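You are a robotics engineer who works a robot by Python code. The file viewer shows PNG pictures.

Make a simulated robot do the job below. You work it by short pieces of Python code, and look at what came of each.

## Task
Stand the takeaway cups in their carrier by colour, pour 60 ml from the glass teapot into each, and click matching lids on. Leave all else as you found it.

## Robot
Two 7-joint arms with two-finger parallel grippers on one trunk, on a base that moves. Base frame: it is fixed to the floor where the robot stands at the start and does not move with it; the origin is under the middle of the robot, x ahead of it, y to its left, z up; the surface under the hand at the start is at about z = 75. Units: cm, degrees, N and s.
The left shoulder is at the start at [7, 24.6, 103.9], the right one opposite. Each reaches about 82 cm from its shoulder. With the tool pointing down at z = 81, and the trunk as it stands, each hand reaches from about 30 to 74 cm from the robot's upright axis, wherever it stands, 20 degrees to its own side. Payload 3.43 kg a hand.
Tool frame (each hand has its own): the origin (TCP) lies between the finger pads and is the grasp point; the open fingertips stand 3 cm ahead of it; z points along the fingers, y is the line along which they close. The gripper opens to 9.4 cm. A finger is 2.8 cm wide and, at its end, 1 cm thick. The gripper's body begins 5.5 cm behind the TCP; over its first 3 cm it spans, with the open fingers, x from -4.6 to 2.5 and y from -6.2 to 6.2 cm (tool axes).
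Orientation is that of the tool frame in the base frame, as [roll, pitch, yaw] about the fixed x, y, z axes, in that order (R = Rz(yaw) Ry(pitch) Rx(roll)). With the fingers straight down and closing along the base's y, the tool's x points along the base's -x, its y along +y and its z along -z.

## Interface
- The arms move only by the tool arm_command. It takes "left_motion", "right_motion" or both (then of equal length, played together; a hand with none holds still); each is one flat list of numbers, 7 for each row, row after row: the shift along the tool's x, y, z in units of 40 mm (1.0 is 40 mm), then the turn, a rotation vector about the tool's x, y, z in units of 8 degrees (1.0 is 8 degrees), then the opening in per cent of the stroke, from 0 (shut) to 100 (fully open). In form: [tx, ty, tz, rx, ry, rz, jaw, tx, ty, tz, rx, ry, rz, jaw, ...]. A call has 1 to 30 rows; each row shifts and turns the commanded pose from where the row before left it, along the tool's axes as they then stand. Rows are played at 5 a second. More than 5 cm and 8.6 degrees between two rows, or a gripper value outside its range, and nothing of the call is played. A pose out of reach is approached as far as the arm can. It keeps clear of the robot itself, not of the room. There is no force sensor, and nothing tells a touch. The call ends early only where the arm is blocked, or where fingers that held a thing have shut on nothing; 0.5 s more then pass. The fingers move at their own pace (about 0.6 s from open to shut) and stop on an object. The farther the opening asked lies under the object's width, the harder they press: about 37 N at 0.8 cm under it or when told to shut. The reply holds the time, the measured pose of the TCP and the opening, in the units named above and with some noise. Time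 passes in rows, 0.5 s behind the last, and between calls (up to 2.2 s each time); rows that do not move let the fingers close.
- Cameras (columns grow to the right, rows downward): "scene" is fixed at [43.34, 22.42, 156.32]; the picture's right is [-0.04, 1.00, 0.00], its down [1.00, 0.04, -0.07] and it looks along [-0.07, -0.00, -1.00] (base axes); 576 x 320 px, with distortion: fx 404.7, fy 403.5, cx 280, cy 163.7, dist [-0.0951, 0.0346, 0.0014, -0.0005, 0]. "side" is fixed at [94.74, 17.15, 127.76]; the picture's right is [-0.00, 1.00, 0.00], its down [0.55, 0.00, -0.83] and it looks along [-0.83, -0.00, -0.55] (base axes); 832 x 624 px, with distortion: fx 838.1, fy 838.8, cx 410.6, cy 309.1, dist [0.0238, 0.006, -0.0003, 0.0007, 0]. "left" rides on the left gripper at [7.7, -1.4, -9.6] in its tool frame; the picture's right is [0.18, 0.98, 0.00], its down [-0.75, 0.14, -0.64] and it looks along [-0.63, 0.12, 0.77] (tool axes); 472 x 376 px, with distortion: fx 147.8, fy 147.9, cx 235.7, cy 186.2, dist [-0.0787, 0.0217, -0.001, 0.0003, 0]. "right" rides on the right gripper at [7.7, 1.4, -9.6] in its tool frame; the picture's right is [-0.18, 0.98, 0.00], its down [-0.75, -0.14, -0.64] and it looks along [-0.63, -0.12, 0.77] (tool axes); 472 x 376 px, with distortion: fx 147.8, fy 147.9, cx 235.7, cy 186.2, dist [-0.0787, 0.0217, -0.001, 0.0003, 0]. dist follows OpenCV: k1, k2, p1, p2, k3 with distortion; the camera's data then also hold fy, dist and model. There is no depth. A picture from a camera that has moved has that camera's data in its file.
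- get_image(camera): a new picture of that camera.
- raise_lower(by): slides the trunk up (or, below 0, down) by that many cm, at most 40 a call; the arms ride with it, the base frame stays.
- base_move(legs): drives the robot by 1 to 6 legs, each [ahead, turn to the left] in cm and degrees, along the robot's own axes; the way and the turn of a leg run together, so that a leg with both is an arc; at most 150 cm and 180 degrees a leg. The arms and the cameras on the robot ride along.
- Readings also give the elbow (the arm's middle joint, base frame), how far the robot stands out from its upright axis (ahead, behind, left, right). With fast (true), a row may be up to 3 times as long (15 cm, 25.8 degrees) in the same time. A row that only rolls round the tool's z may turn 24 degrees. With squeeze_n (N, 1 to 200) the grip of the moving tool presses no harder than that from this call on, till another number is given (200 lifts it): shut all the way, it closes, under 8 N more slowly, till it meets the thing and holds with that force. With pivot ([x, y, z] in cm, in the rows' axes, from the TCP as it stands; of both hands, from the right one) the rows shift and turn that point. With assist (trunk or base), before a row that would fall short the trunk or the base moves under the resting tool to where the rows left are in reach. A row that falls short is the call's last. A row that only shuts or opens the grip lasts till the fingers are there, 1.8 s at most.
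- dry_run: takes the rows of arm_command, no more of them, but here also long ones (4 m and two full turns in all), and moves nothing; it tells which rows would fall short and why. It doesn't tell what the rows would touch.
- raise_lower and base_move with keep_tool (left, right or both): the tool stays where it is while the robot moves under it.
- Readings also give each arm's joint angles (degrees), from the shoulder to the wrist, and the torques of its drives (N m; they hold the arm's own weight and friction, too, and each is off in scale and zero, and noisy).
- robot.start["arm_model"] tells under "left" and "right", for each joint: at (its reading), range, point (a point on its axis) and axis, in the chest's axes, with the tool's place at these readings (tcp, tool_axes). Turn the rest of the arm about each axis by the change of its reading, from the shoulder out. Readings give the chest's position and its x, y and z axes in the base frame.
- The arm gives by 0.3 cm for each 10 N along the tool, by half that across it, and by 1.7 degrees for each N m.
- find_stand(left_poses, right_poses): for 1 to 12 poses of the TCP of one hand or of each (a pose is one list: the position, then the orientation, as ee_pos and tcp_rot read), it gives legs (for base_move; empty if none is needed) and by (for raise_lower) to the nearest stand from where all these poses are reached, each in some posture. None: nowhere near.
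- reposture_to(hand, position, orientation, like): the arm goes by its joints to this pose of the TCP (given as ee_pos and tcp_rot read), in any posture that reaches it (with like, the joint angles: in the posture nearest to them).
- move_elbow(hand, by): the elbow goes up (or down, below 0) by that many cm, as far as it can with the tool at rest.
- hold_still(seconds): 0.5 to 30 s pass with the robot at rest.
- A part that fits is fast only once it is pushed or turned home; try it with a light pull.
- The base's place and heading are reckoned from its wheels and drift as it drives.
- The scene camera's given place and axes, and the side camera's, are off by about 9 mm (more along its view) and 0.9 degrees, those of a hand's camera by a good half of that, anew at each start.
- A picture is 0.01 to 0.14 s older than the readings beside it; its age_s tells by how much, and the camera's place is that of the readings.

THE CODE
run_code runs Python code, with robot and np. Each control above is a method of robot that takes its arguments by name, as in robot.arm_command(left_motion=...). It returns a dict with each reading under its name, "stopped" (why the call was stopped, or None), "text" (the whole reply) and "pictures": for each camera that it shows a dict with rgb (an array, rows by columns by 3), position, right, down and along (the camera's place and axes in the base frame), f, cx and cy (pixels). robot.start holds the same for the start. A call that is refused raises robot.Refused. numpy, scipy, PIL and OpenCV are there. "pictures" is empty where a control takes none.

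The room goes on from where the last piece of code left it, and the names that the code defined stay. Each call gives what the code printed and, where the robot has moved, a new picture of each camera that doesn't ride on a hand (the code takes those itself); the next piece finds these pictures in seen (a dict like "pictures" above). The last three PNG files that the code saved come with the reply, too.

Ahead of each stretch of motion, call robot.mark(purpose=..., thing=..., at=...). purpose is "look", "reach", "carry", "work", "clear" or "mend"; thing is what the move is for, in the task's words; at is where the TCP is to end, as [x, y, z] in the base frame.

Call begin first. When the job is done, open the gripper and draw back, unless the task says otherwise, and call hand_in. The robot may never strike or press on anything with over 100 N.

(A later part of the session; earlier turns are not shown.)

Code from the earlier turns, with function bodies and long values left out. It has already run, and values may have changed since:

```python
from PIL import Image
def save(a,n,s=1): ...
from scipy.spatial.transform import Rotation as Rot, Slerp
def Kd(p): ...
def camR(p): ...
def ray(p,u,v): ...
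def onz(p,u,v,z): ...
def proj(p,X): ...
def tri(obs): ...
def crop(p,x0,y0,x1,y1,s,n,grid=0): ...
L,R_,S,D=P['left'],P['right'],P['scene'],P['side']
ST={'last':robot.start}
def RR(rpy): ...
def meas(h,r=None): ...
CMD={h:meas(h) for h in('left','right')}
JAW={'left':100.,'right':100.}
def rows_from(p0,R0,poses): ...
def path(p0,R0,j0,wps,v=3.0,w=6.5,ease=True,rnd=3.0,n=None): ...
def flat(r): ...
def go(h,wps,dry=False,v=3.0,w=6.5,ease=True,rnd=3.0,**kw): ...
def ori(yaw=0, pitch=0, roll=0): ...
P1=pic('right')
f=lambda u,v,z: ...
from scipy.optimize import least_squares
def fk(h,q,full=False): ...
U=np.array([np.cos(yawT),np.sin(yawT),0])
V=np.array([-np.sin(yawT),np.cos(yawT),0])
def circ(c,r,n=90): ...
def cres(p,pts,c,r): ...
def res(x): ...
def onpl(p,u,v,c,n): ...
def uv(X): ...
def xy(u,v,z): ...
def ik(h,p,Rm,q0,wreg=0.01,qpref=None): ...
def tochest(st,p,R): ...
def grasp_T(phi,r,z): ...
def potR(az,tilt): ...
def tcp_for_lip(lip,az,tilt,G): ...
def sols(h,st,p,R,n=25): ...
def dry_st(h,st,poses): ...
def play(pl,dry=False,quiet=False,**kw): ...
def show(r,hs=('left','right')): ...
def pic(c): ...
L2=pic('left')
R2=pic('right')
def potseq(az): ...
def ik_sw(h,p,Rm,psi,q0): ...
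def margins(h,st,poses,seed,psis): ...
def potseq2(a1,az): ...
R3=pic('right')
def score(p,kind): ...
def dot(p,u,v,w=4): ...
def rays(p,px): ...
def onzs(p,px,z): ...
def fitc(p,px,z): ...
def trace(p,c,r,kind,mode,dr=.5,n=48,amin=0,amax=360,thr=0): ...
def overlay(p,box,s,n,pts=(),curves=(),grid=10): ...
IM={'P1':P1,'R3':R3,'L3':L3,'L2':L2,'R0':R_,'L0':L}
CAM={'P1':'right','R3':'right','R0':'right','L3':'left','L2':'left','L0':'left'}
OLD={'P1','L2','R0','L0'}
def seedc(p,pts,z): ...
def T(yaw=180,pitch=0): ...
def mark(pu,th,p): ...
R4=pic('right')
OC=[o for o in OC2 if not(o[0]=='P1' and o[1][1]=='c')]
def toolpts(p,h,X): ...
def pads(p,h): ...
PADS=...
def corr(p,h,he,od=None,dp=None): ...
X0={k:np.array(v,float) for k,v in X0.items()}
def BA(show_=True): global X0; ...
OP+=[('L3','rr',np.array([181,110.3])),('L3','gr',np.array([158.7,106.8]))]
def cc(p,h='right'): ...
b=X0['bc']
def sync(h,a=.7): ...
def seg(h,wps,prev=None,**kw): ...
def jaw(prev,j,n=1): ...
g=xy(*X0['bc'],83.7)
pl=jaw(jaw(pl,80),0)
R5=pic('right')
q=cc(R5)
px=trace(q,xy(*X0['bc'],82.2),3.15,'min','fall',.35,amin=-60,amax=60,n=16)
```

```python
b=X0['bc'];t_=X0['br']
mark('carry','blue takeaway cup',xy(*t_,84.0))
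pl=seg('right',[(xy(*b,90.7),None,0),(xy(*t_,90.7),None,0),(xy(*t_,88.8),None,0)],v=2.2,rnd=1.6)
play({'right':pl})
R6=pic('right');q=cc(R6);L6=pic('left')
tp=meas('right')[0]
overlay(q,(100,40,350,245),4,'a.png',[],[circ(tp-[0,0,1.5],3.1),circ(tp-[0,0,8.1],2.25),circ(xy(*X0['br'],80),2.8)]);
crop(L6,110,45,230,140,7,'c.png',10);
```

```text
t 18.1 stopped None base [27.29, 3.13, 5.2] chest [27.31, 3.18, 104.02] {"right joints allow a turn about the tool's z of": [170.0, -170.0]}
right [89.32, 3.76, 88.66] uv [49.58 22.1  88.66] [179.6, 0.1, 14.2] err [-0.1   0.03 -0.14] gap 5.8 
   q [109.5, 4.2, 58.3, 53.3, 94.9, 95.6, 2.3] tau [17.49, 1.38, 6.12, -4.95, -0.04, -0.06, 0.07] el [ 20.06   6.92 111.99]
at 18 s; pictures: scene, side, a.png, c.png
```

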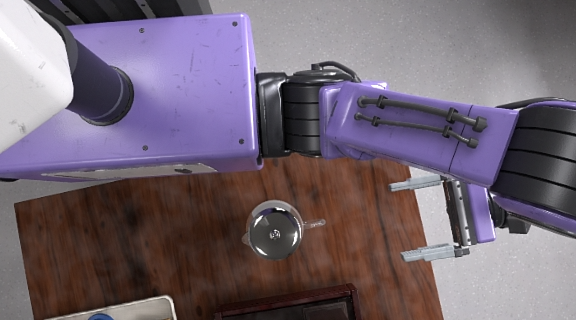

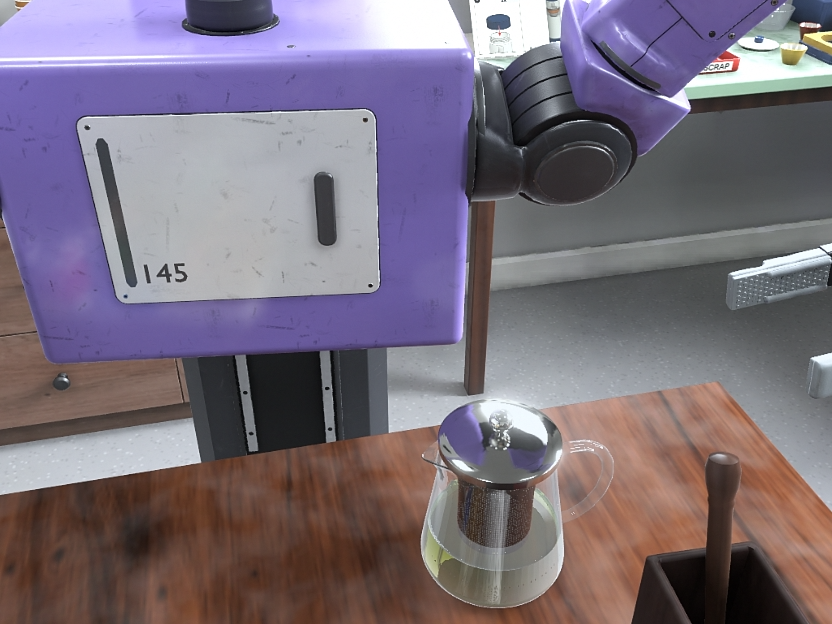

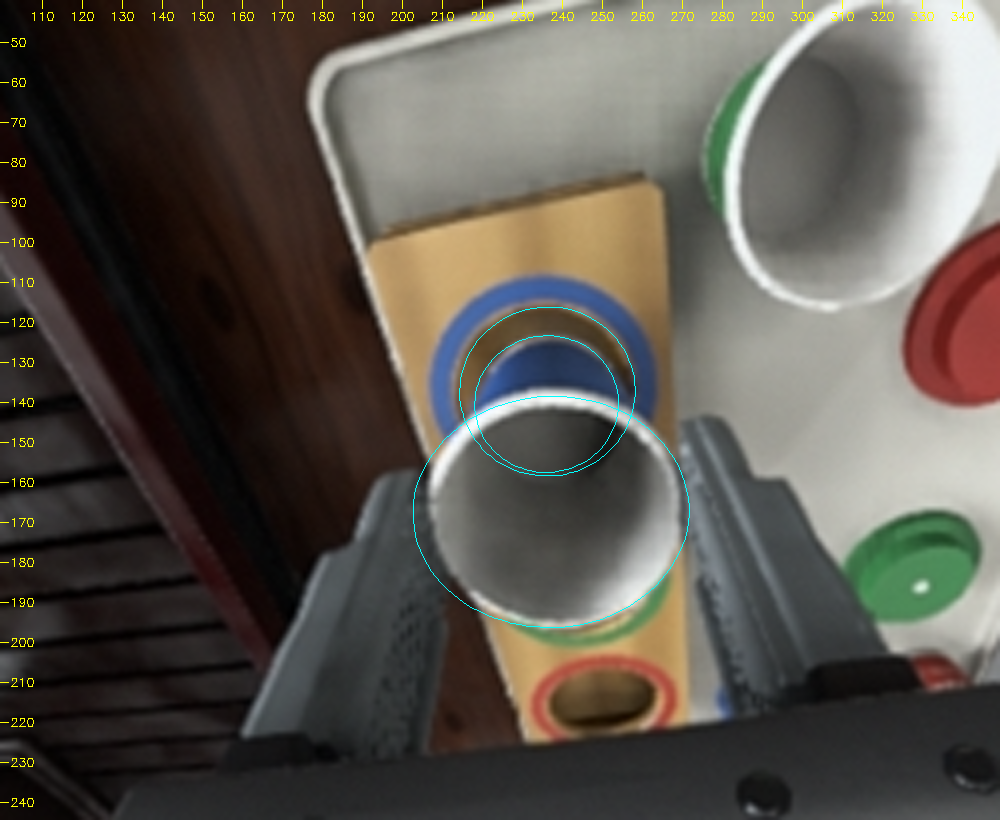

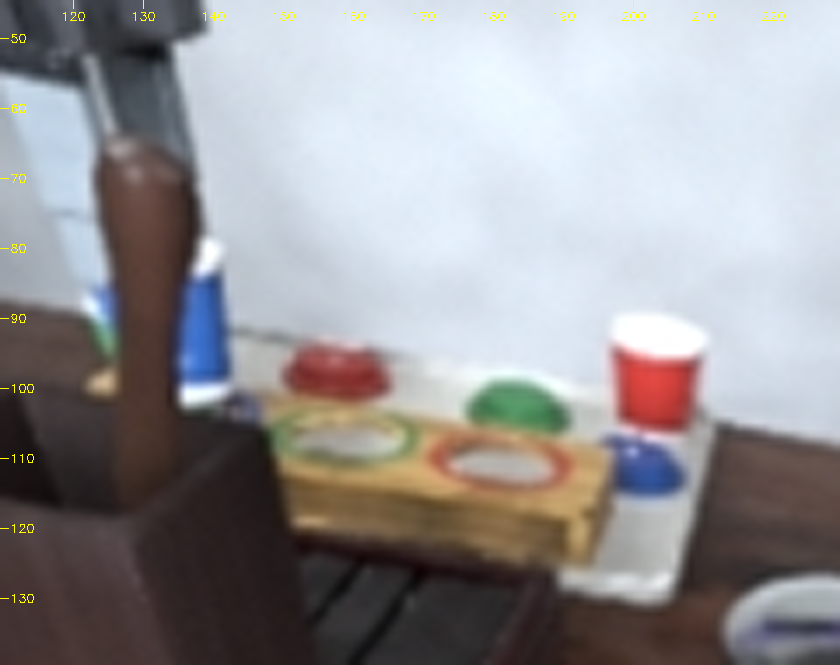

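```python
q=cc(R6);e1=uv(onz(q,200,130,80));e2=uv(onz(q,267,120,80));print(e1,e2)
q=cc(R5)
for px in[(119.5,133),(126,144),(133,155)]: print(uv(onpl(q,*px,xy(*e1),V)))
for px in[(186,125),(195,148)]: print('side',uv(onpl(q,*px,xy(*e2),V)))
crop(R5,95,55,225,185,8,'a.png',10);
```

```text
[51.7  26.22 80.  ] [51.33 18.02 80.  ]
[50.22 26.22 77.38]
[48.93 26.22 77.5 ]
[47.49 26.22 77.55]
side [49.74 18.02 78.65]
side [47.22 18.02 78.59]
at 18 s; pictures: a.png
```

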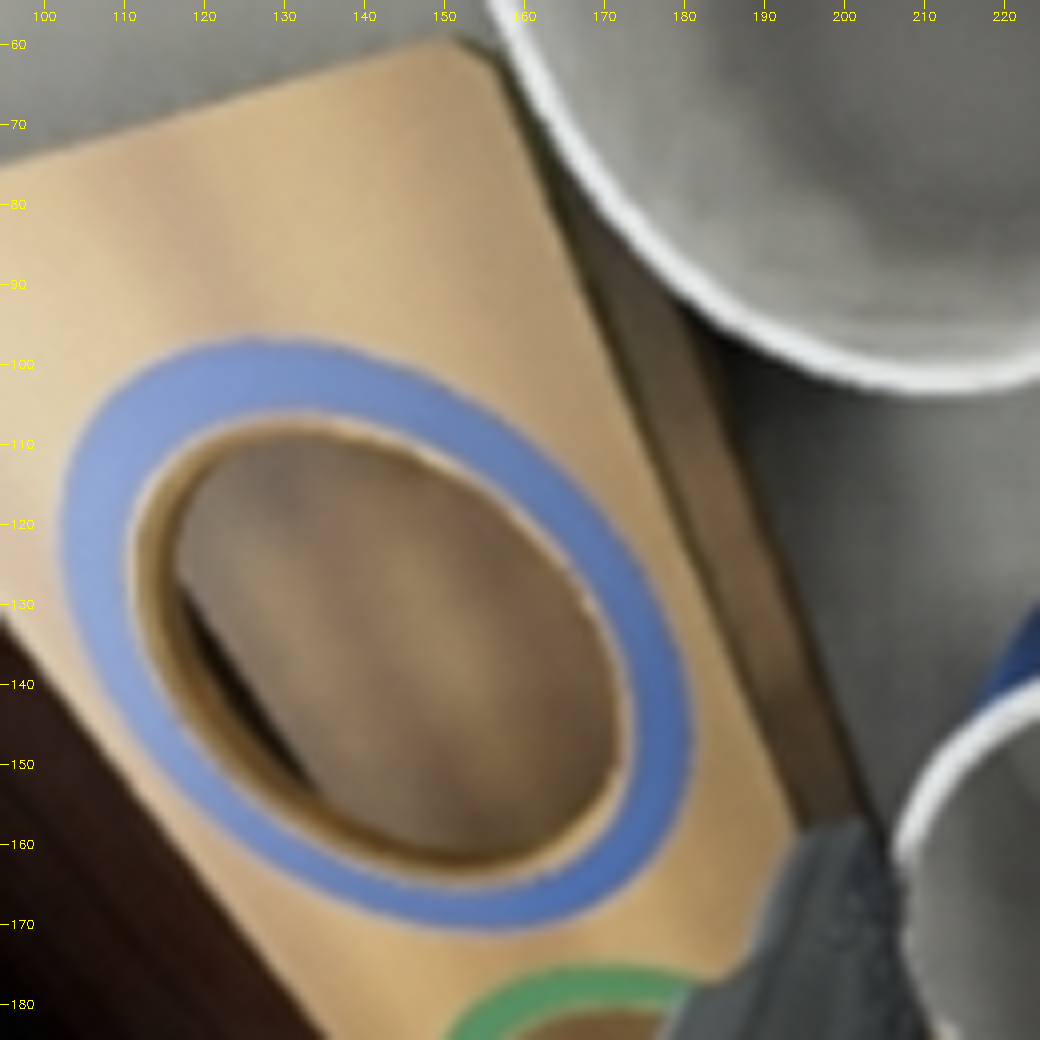

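```python
for px in[(188.8,125),(199,155),(191,125),(201.5,155)]: print('side',uv(onpl(q,*px,xy(*e2),V)))
go('right',[(xy(*t_,85.2),None,0)],v=1.5)
R7=pic('right');q=cc(R7)
tp=meas('right')[0]
a=overlay(q,(180,80,300,220),5,None,[],[circ(xy(*X0['br'],80),2.8)]);b_=overlay(cc(R6),(180,80,300,220),5,None)
Image.fromarray(np.hstack([b_,a])).save('a.png')
```

```text
side [49.5  18.02 77.89]
side [46.14 18.02 78.19]
side [49.28 18.02 77.22]
side [45.68 18.02 77.36]
t 19.6 stopped None base [27.3, 3.13, 5.2] chest [27.31, 3.19, 104.02] {"right joints allow a turn about the tool's z of": [170.0, -170.0]}
right [89.37, 3.69, 85.18] uv [49.61 22.02 85.18] [179.6, 0.1, 14.2] err [-0.05 -0.04 -0.02] gap 5.8 
   q [106.0, 4.4, 58.1, 53.8, 94.2, 91.6, 4.7] tau [17.7, 1.09, 6.14, -4.93, -0.05, -0.04, 0.06] el [ 20.33   6.98 110.23]
at 20 s; pictures: scene, side, a.png
```

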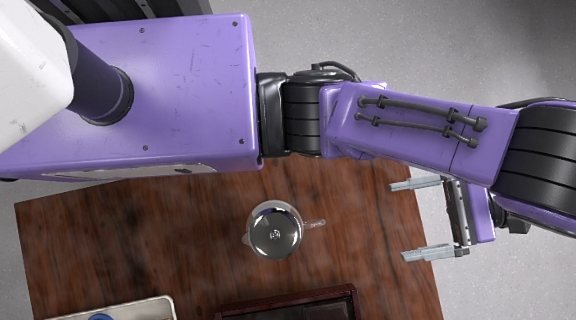

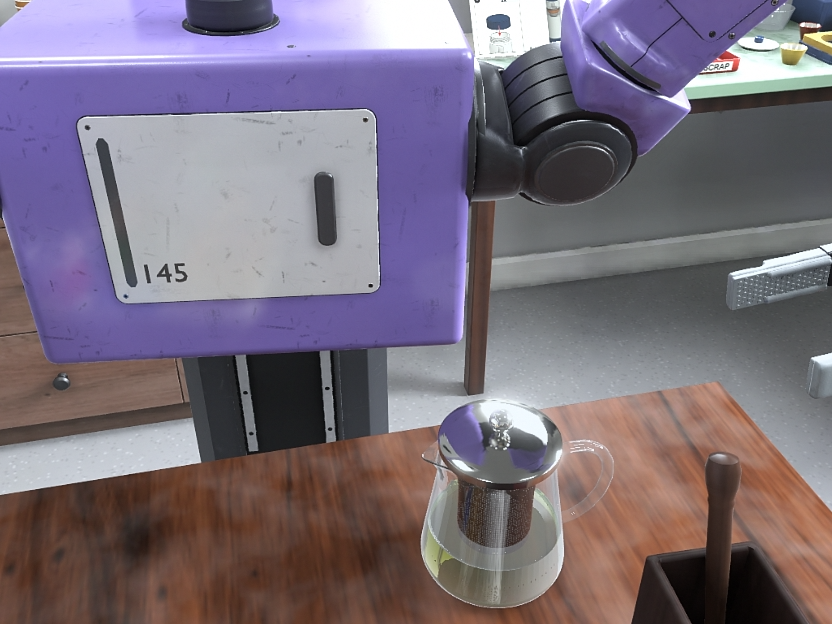

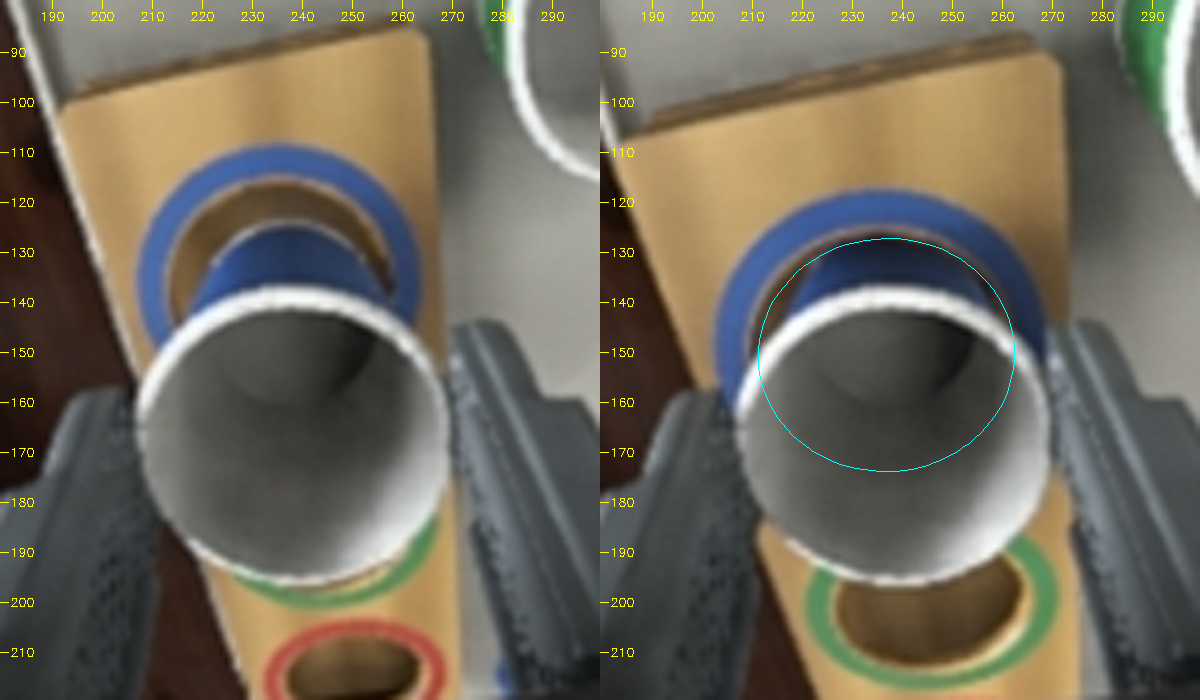

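```python
ql=cc(L6,'left')
for px in[(170,114),(170,115.5),(170,120),(170,121.5),(190,124.5),(192,125.5)]: print(px,uv(onpl(ql,*px,xy(*e1),V)))
crop(L6,145,95,215,135,14,'a.png',5);crop(L2,0,60,150,125,8,'b.png',10);crop(R2,70,0,200,80,8,'c.png',10);
```

```text
(170, 114) [36.29 26.22 79.79]
(170, 115.5) [36.35 26.22 79.24]
(170, 120) [36.52 26.22 77.57]
(170, 121.5) [36.58 26.22 77.  ]
(190, 124.5) [29.37 26.22 76.99]
(192, 125.5) [28.64 26.22 76.72]
at 20 s; pictures: a.png, b.png, c.png
```

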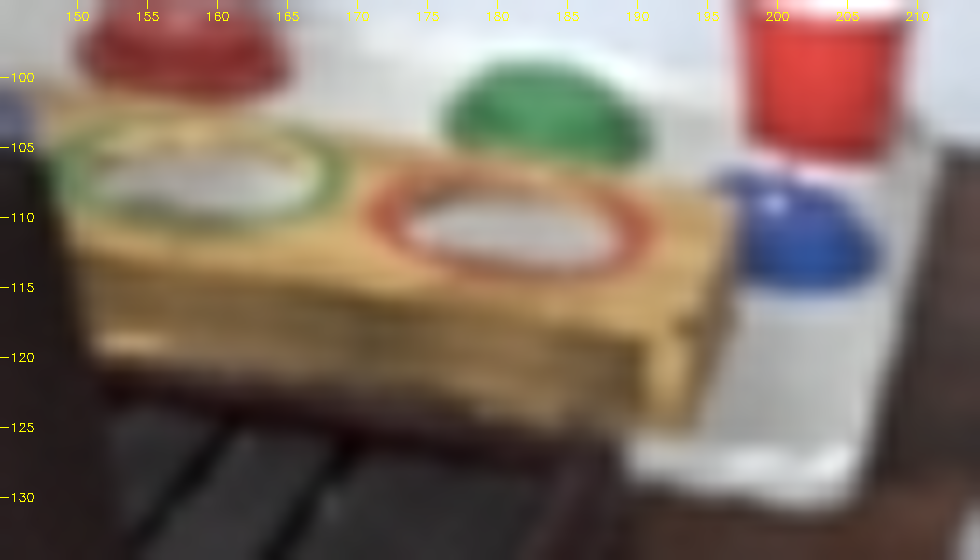

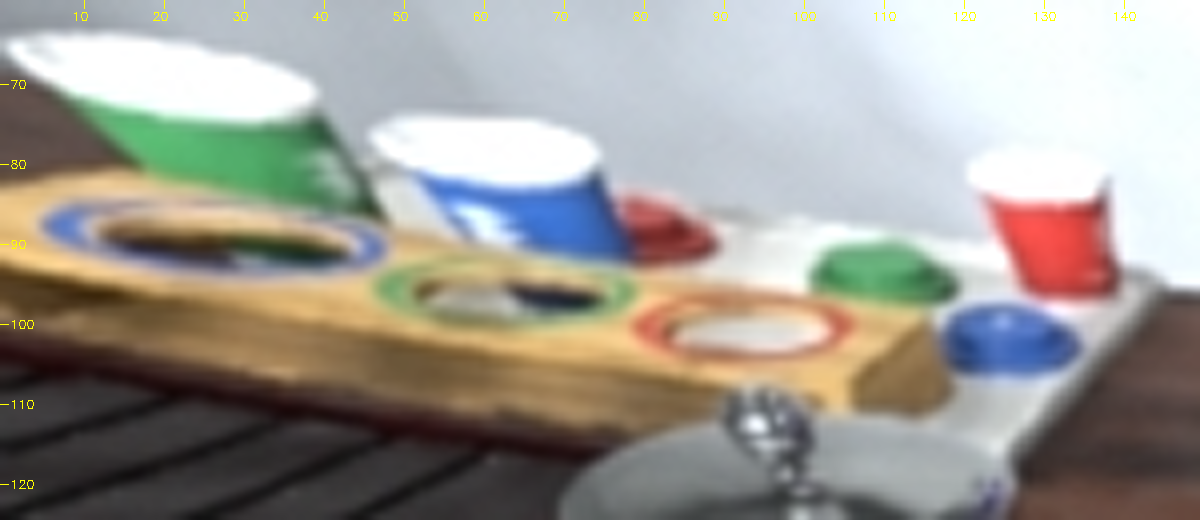

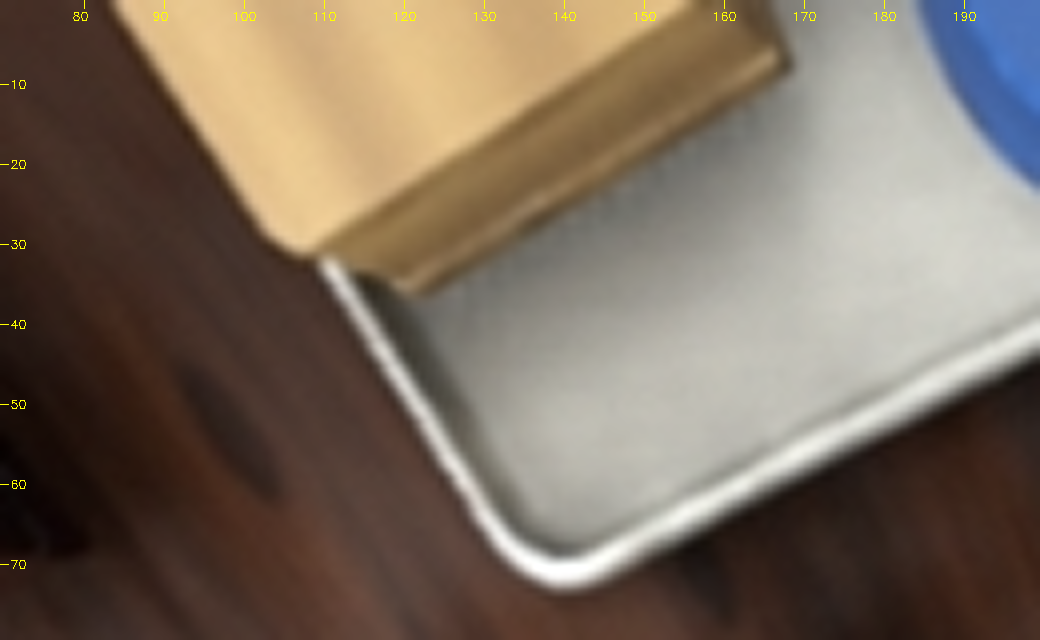

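```python
r=play({'right':[(xy(*t_,84.85),T(),0),(xy(*t_,84.6),T(),0)]})
R8=pic('right');q=cc(R8)
a=overlay(q,(180,80,300,220),5,None,[],[circ(xy(*X0['br'],80),2.8)]);b_=overlay(cc(R7),(180,80,300,220),5,None)
Image.fromarray(np.hstack([b_,a])).save('a.png')
```

```text
t 20.3 stopped None base [27.3, 3.13, 5.2] chest [27.22, 3.14, 103.9] {"right joints allow a turn about the tool's z of": [170.0, -170.0]}
right [89.37, 3.84, 84.72] uv [49.65 22.16 84.72] [179.6, 0.0, 14.2] err [-0.05  0.11  0.12] gap 5.8 
   q [105.5, 4.3, 58.1, 53.7, 94.0, 91.1, 4.9] tau [15.93, 0.61, 5.46, -4.36, 0.02, 0.01, 0.05] el [ 20.77   6.71 110.13]
at 20 s; pictures: scene, side, a.png
```

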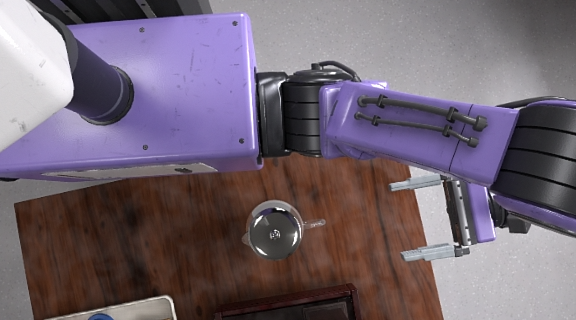

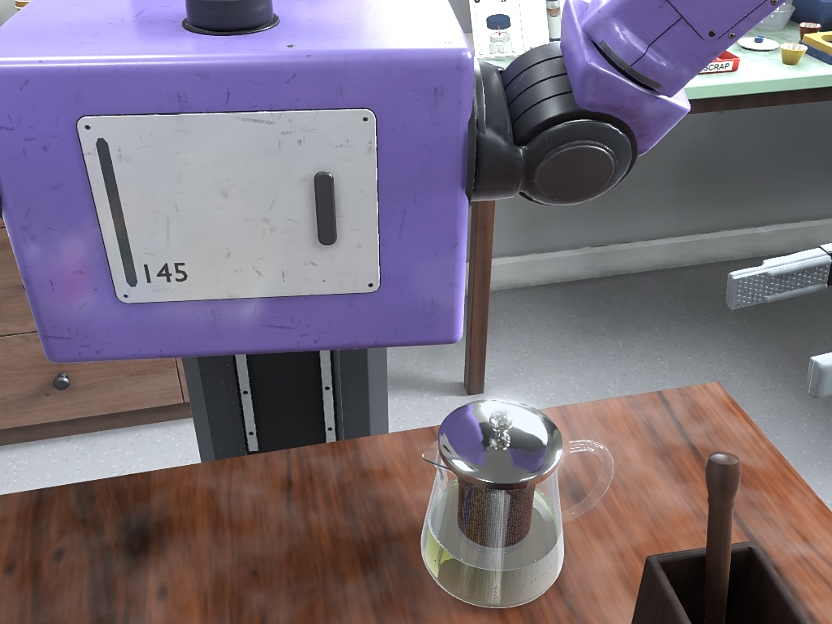

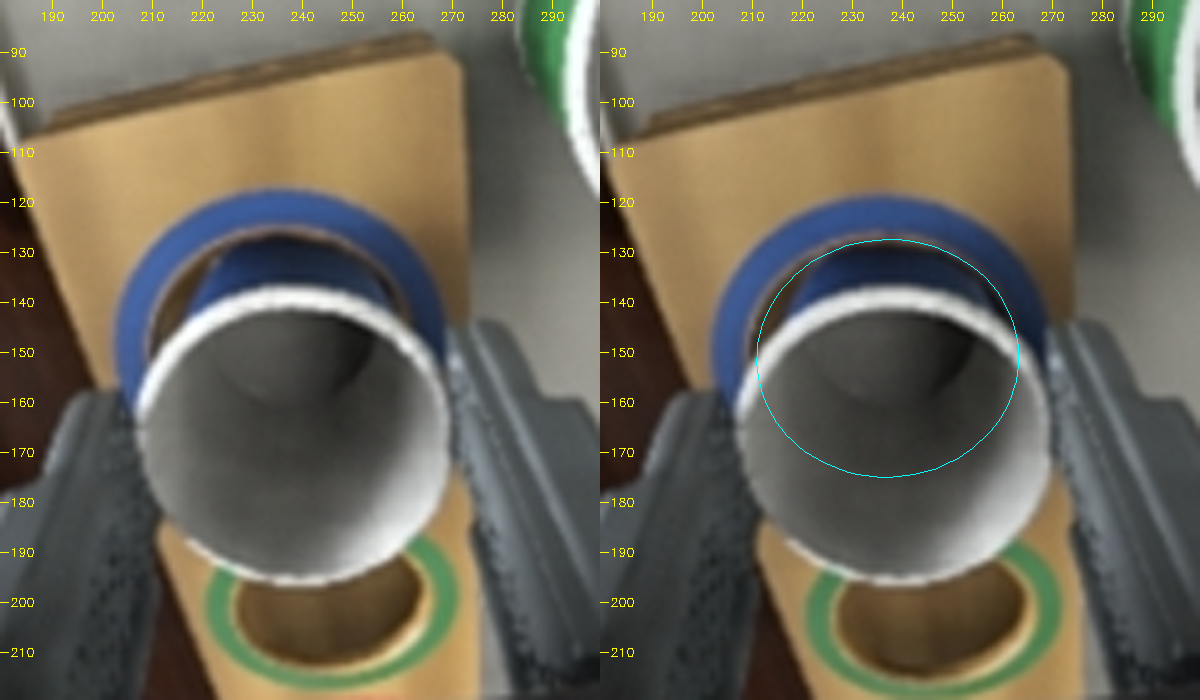

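```python
b=X0['gc']
pl=[(*CMD['right'],80)]
pl=seg('right',[(xy(*t_,88.5),T(),80),(xy(*b,88.5),T(180,0),80),(xy(*b,83.7),T(180,0),80)],pl,v=2.2,rnd=1.5)
r=play({'right':pl},dry=True)
pit=0 if 'every row' in r['text'] else 8
mark('clear','blue takeaway cup',xy(*t_,88.5))
pl=seg('right',[(xy(*t_,88),T(),80)],[(*CMD['right'],80)],v=2.5)
play({'right':pl});R9=pic('right')
mark('reach','green takeaway cup',xy(*b,83.7))
PIT=6;off=-1.5*np.sin(np.radians(PIT))
pl=seg('right',[(xy(b[0]+off,b[1],88),T(180,PIT),80),(xy(b[0]+off,b[1],86),None,80)],v=2.5,rnd=1.5)
play({'right':pl});R10=pic('right')
q=cc(R10);px=trace(q,xy(*b,82.2),3.15,'min','fall',.35);c,r_,e=fitc(q,px,82.2);print('green',uv(c),r_,e)
overlay(q,(100,40,350,245),4,'a.png',[px],[circ(xy(*b,82.2),3.15)])
q=cc(R9);px=trace(q,xy(*t_,83.2),3.15,'min','fall',.35);c,r_,e=fitc(q,px,83.2);print('blue',uv(c),r_,e)
overlay(q,(100,40,350,245),4,'b.png',[px]);
```

```text
12 every row is in reach
t 22.1 stopped None base [27.3, 3.13, 5.2] chest [27.37, 3.04, 103.81] {"right joints allow a turn about the tool's z of": [170.0, -170.0]}
right [89.13, 3.77, 87.99] uv [49.4  22.15 87.99] [179.6, 0.0, 14.2] err [-0.29  0.04 -0.01] gap 7.52 
   q [108.8, 4.6, 58.6, 54.1, 94.3, 94.5, 3.4] tau [18.41, 0.84, 6.31, -5.38, 0.01, 0.08, 0.0] el [ 20.21   6.97 111.44]
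t 24.2 stopped None base [27.29, 3.13, 5.2] chest [27.36, 3.05, 103.81] {"right joints allow a turn about the tool's z of": [180.0, -160.0]}
right [96.19, -3.02, 86.01] uv [54.62 13.86 86.01] [179.8, -5.8, 14.2] err [0.03 0.2  0.01] gap 7.52 
   q [103.1, 7.5, 57.8, 42.5, 93.1, 89.2, -6.5] tau [18.82, 0.95, 5.25, -4.65, -0.08, -0.1, 0.04] el [ 20.45   5.45 109.  ]
green [54.81 13.7  82.2 ] 3.1638741237020844 0.02127528598399464
blue [49.72 22.07 83.2 ] 3.1852334525373536 0.026972812620980502
at 24 s; pictures: scene, side, a.png, b.png
```

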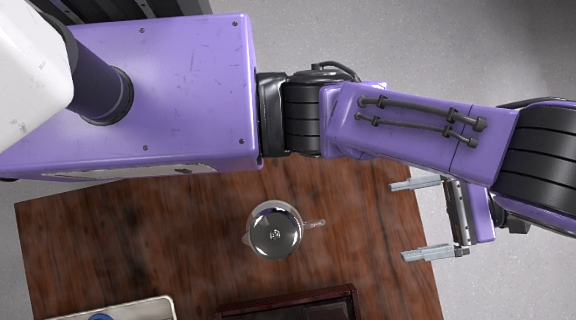

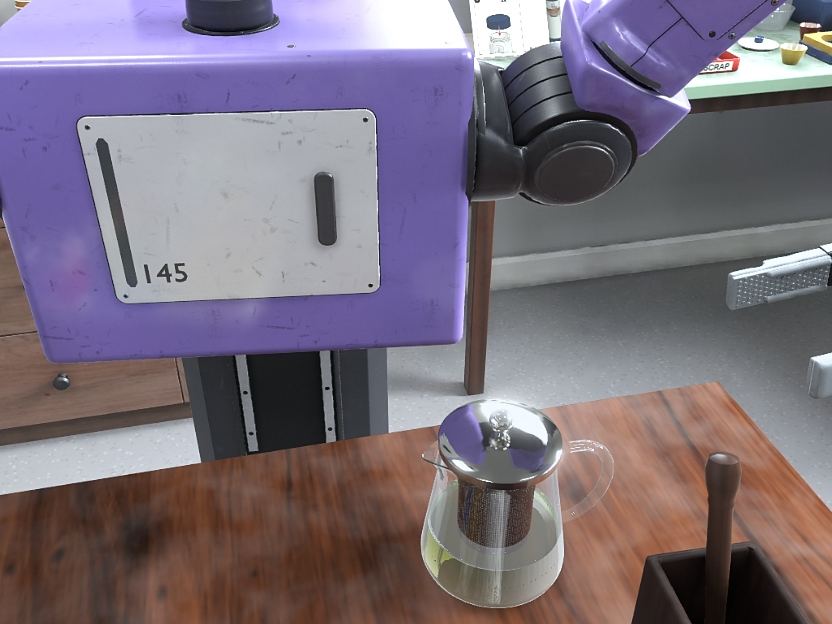

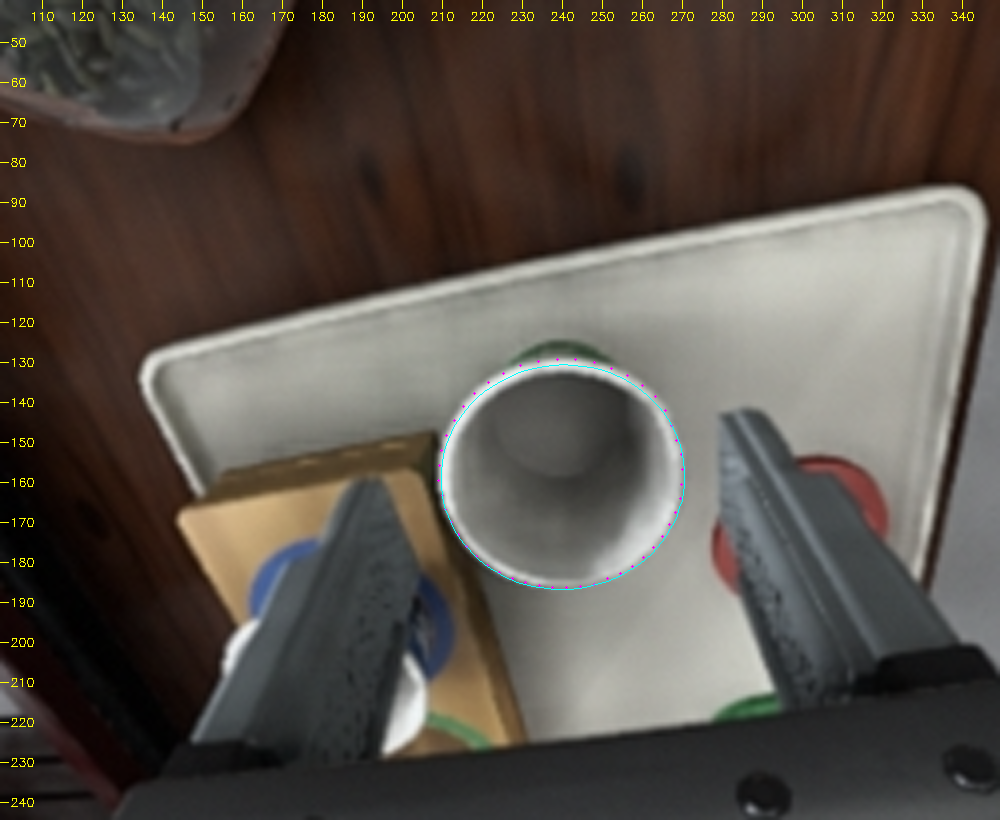

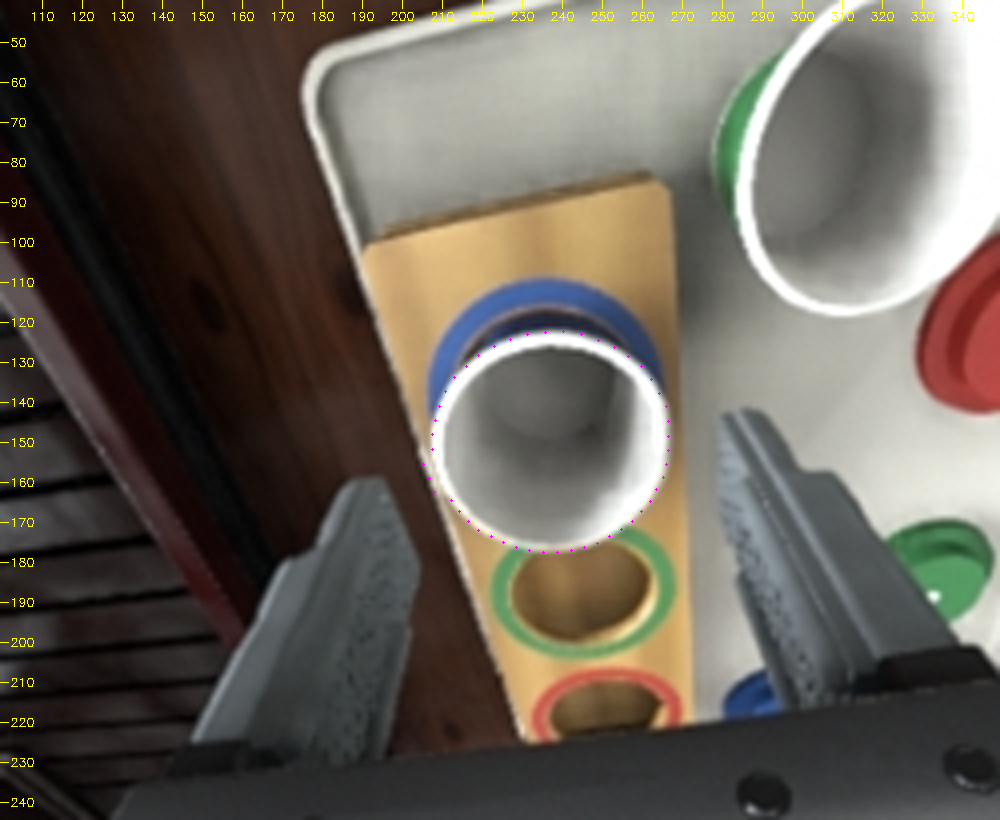

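```python
sync('right')
b=np.array([54.78+off,13.7]);t_=X0['gr']+[off+.05,0]
pl=seg('right',[(xy(*b,83.7),T(180,PIT),80)],v=1.8);pl=jaw(jaw(pl,80),0)
play({'right':pl},squeeze_n=8)
assert 5.5<ST['last']['right_finger_gap']<6.4
mark('carry','green takeaway cup',xy(*t_,84.7))
go('right',[(xy(*b,92.2),None,0),(xy(*t_,92.2),None,0),(xy(*t_,88.6),None,0)],v=2.6,rnd=2)
R11=pic('right');q=cc(R11);tp=meas('right')[0]-off*U
overlay(q,(130,60,350,245),5,'a.png',[],[circ(tp-[0,0,1.5],3.1),circ(tp-[0,0,7.7],2.2),circ(xy(*X0['gr'],80),2.8)]);
```

```text
t 27.0 stopped None base [27.3, 3.13, 5.2] chest [27.36, 3.05, 103.81] {"right joints allow a turn about the tool's z of": [170.0, -160.0]}
right [96.11, -3.32, 83.73] uv [54.47 13.59 83.73] [-179.8, -6.0, 14.2] err [-0.12 -0.14  0.03] gap 5.77 
   q [100.9, 8.1, 58.1, 42.8, 92.9, 86.6, -5.4] tau [18.85, 0.66, 5.25, -4.94, -0.02, -0.05, -0.02] el [ 20.46   5.01 107.8 ]
t 30.2 stopped None base [27.3, 3.13, 5.2] chest [27.36, 3.04, 103.81] {"right joints allow a turn about the tool's z of": [140.0, -190.0]}
right [81.38, 1.74, 88.51] uv [41.39 22.04 88.51] [-179.8, -6.0, 14.1] err [-0.2  -0.08 -0.09] gap 5.69 
   q [118.8, 20.3, 59.4, 89.7, 90.4, 81.3, 26.7] tau [15.28, 1.0, 7.84, -4.14, -0.13, -0.13, 0.04] el [ 15.88  -0.56 116.22]
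at 30 s; pictures: scene, side, a.png
```

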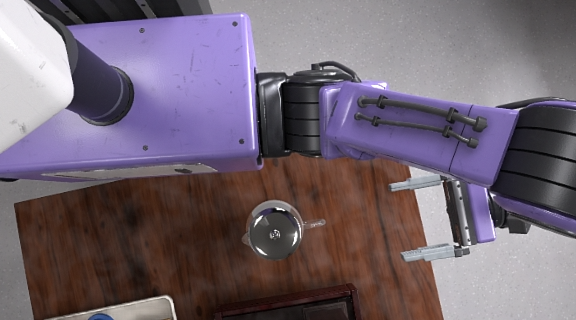

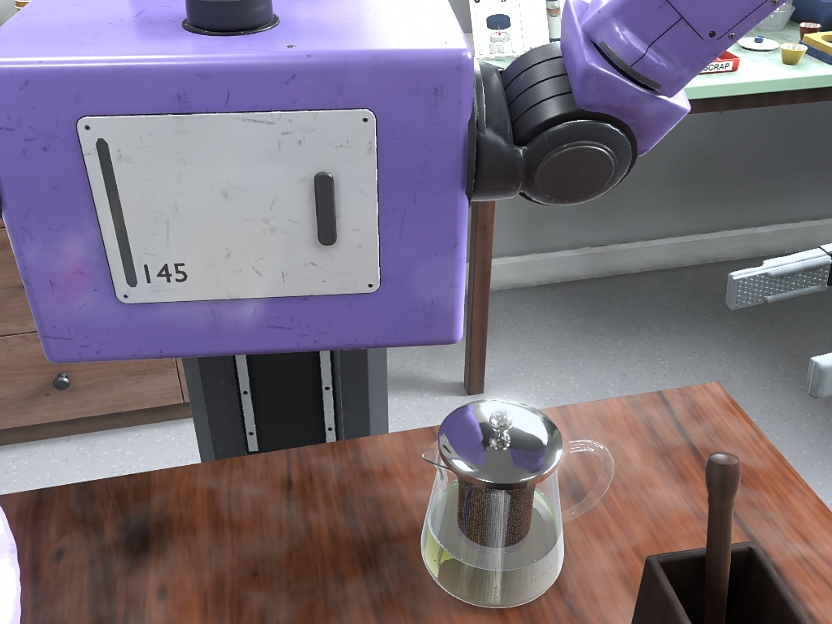

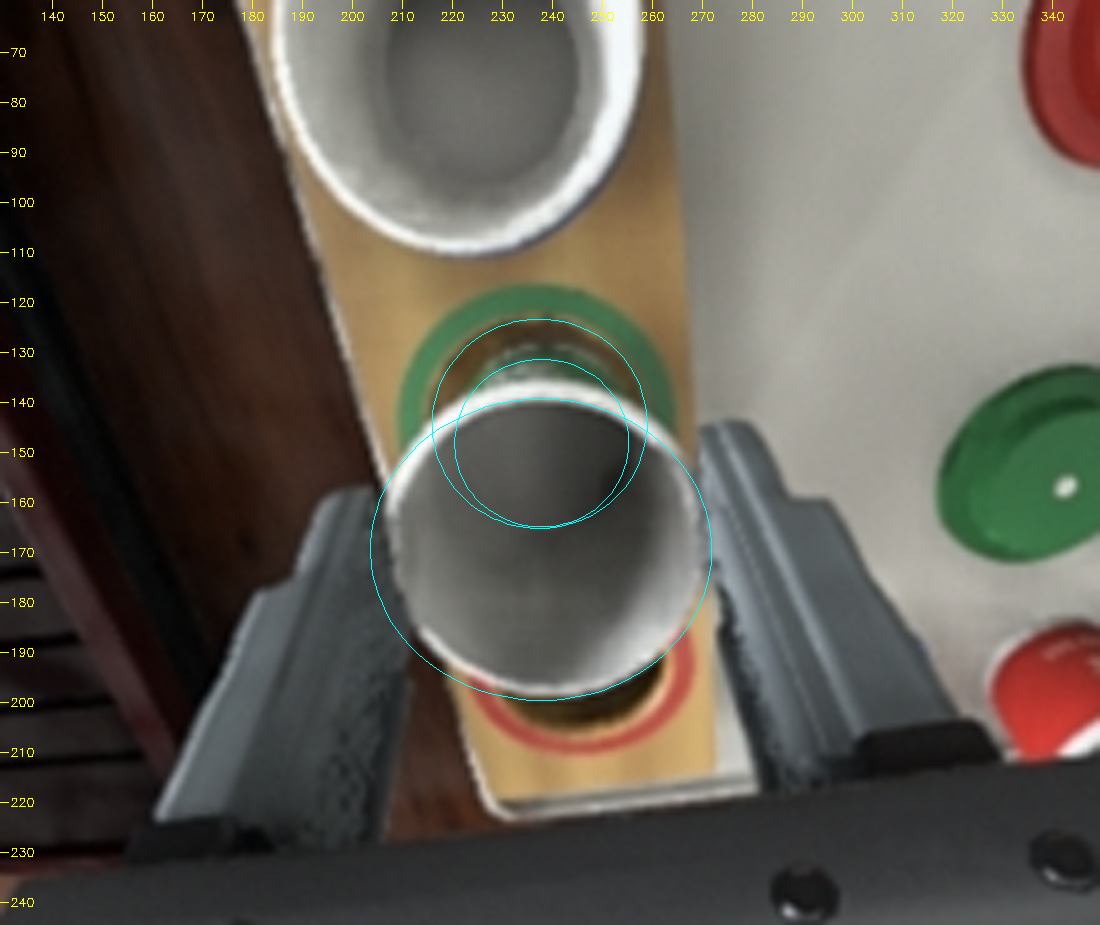

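```python
go('right',[(xy(*t_,84.7),None,0)],v=1.5)
mark('clear','green takeaway cup',xy(*t_,88))
play({'right':seg('right',[(xy(*t_,88),None,80)],[(*CMD['right'],80)],v=2.5)});R12=pic('right')
mark('reach','red takeaway cup',xy(28.2,4.9,83.7))
go('right',[(xy(28.2,4.9,88),T(),80),(xy(28.2,4.9,86.2),T(),80)],v=3.2,rnd=1.5);R13=pic('right')
q=cc(R12);px=trace(q,xy(*X0['gr'],83.2),3.15,'min','fall',.35);c,r_,e=fitc(q,px,83.2);print('green',uv(c),r_,e)
overlay(q,(100,0,350,245),4,'b.png',[px]);
q=cc(R13);px=trace(q,xy(28.2,4.9,82.2),3.15,'min','fall',.6);c,r_,e=fitc(q,px,82.2);px=trace(q,c,3.15,'min','fall',.3);c,r_,e=fitc(q,px,82.2);print('red',uv(c),r_,e)
overlay(q,(100,40,350,245),4,'a.png',[px]);
```

```text
t 31.5 stopped None base [27.3, 3.13, 5.2] chest [27.35, 3.04, 103.81] {"right joints allow a turn about the tool's z of": [140.0, -200.0]}
right [81.43, 1.68, 84.76] uv [41.42 21.97 84.76] [-179.8, -6.1, 14.2] err [-0.15 -0.14  0.06] gap 5.69 
   q [115.0, 19.9, 58.2, 90.0, 88.5, 77.1, 29.8] tau [14.34, 1.48, 7.06, -3.27, -0.12, 0.01, 0.04] el [ 16.95  -0.31 114.46]
t 33.2 stopped None base [27.3, 3.13, 5.2] chest [27.36, 3.04, 103.81] {"right joints allow a turn about the tool's z of": [140.0, -200.0]}
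right [81.29, 1.82, 87.87] uv [41.32 22.14 87.87] [180.0, -6.0, 13.8] err [-0.29 -0.   -0.13] gap 7.54 
   q [118.0, 20.3, 59.4, 89.9, 89.8, 80.6, 28.0] tau [15.95, 1.38, 8.22, -4.69, -0.04, 0.01, -0.03] el [ 16.39  -0.8  115.76]
t 35.6 stopped None base [27.3, 3.13, 5.2] chest [27.37, 3.04, 103.79] {"right joints allow a turn about the tool's z of": [160.0, -190.0]}
right [72.36, -18.09, 86.14] uv [27.87  4.96 86.14] [179.9, -0.1, 14.0] err [-0.34 -0.02 -0.06] gap 7.54 
   q [136.3, 57.6, 40.6, 121.0, 81.3, 85.5, 16.9] tau [10.62, -4.33, 7.7, -2.71, -0.08, -0.07, 0.07] el [  1.85 -14.55 114.47]
green [41.5  22.23 83.2 ] 3.1697040936681478 0.01715677052180209
red [27.56  4.5  82.2 ] 3.1790596708553043 0.009075040695816439
at 36 s; pictures: scene, side, b.png, a.png
```

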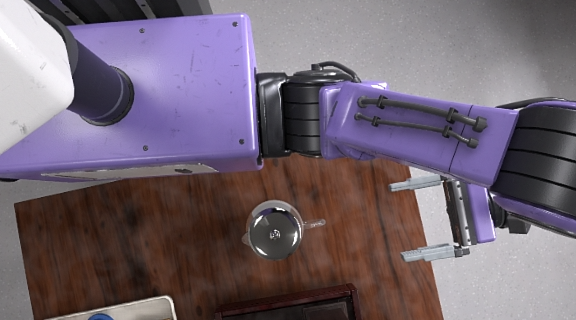

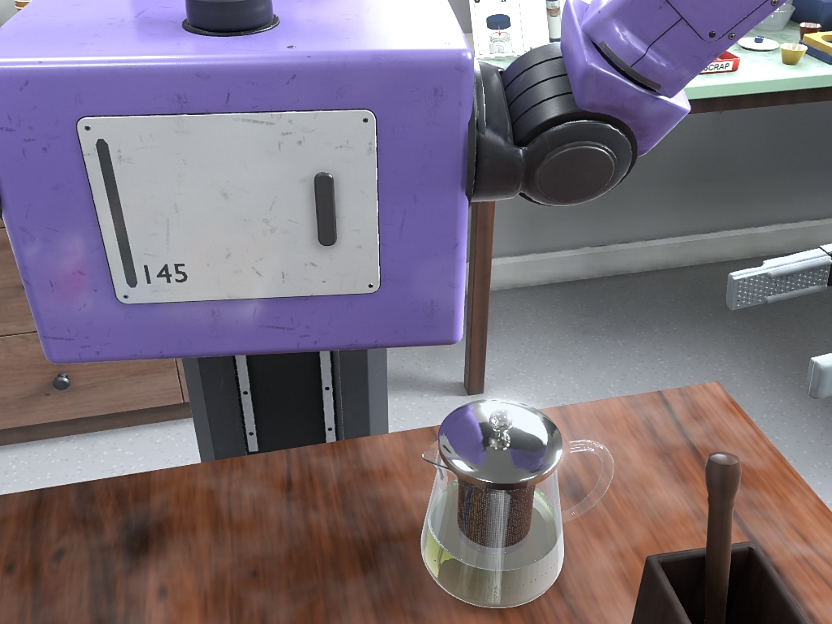

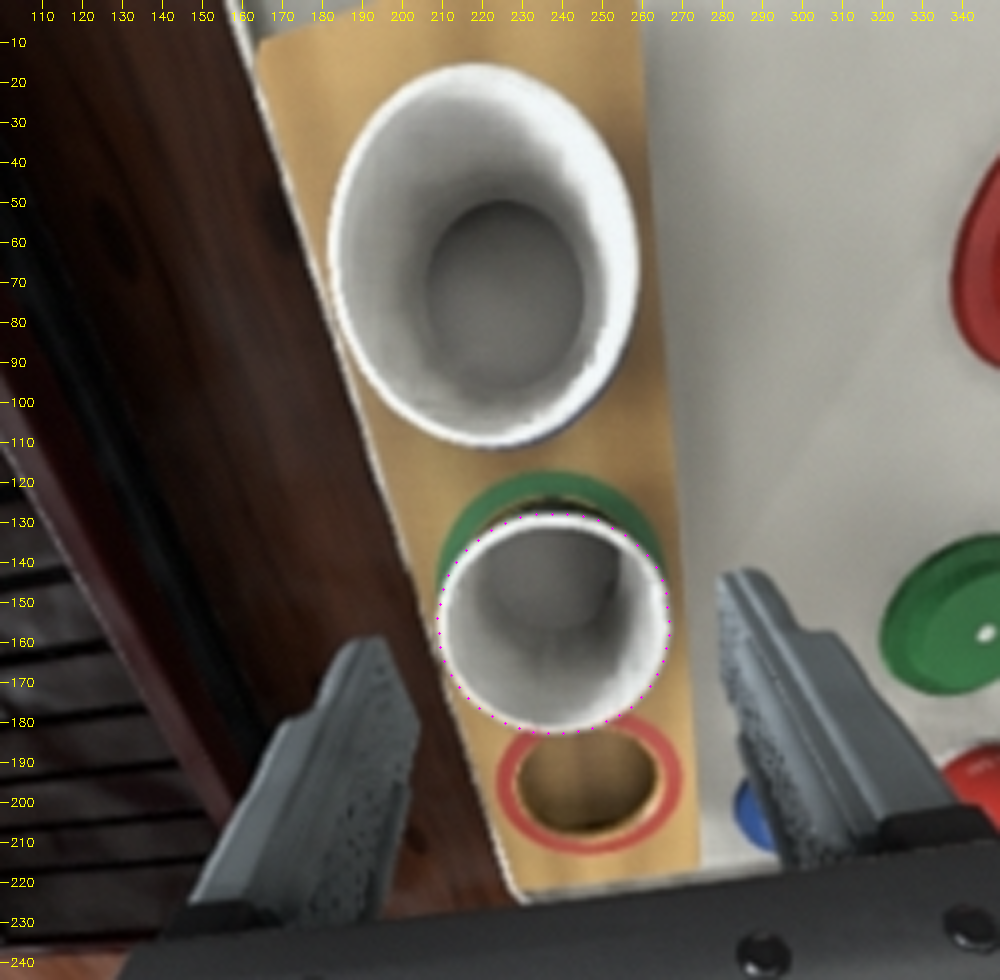

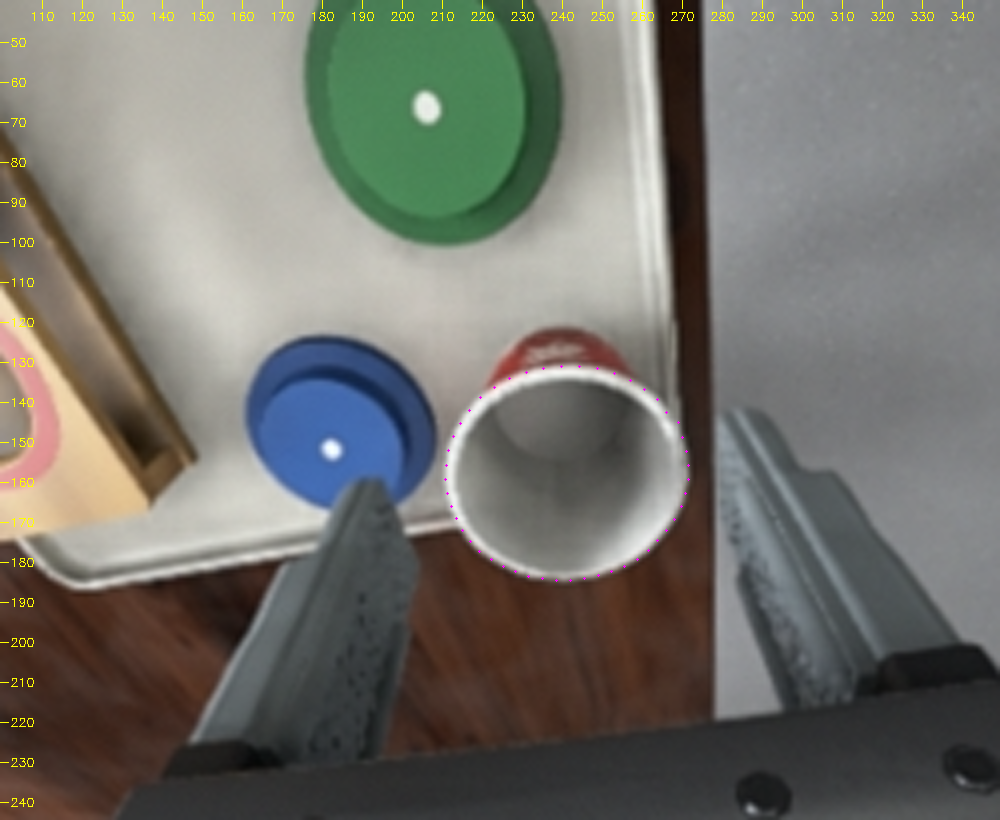

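```python
sync('right')
b=np.array([27.56,4.5]);t_=X0['rr'].copy()
pl=seg('right',[(xy(*b,85.4),T(),80),(xy(*b,83.7),T(),80)],v=1.6,rnd=.5);pl=jaw(jaw(pl,80),0)
play({'right':pl},squeeze_n=8)
assert 5.5<ST['last']['right_finger_gap']<6.4
mark('carry','red takeaway cup',xy(*t_,84.7))
go('right',[(xy(*b,91),None,0),(xy(*t_,91),None,0),(xy(*t_,88.6),None,0)],v=2.8,rnd=2)
R14=pic('right');q=cc(R14);tp=meas('right')[0]
overlay(q,(130,60,350,245),5,'a.png',[],[circ(tp-[0,0,1.5],3.1),circ(tp-[0,0,7.7],2.2),circ(xy(*X0['rr'],80),2.8)]);
```

```text
t 38.2 stopped None base [27.3, 3.13, 5.2] chest [27.36, 3.04, 103.79] {"right joints allow a turn about the tool's z of": [150.0, -190.0]}
right [72.12, -18.79, 83.59] uv [27.47  4.34 83.59] [179.8, -0.1, 14.0] err [-0.05 -0.18 -0.11] gap 5.99 
   q [133.8, 58.6, 38.8, 121.6, 79.0, 82.2, 18.5] tau [10.85, -4.58, 7.7, -2.61, -0.04, 0.03, 0.02] el [  2.2  -14.48 113.94]
t 41.3 stopped None base [27.3, 3.13, 5.2] chest [27.36, 3.05, 103.79] {"right joints allow a turn about the tool's z of": [140.0, -200.0]}
right [73.95, -0.04, 88.61] uv [33.75 22.1  88.61] [-180.0, 0.0, 13.9] err [0.04 0.01 0.01] gap 5.79 
   q [124.0, 26.1, 58.6, 104.5, 93.4, 83.1, 32.3] tau [13.59, 1.5, 7.83, -4.14, -0.09, -0.06, 0.06] el [ 13.73  -2.95 117.92]
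at 41 s; pictures: scene, side, a.png
```

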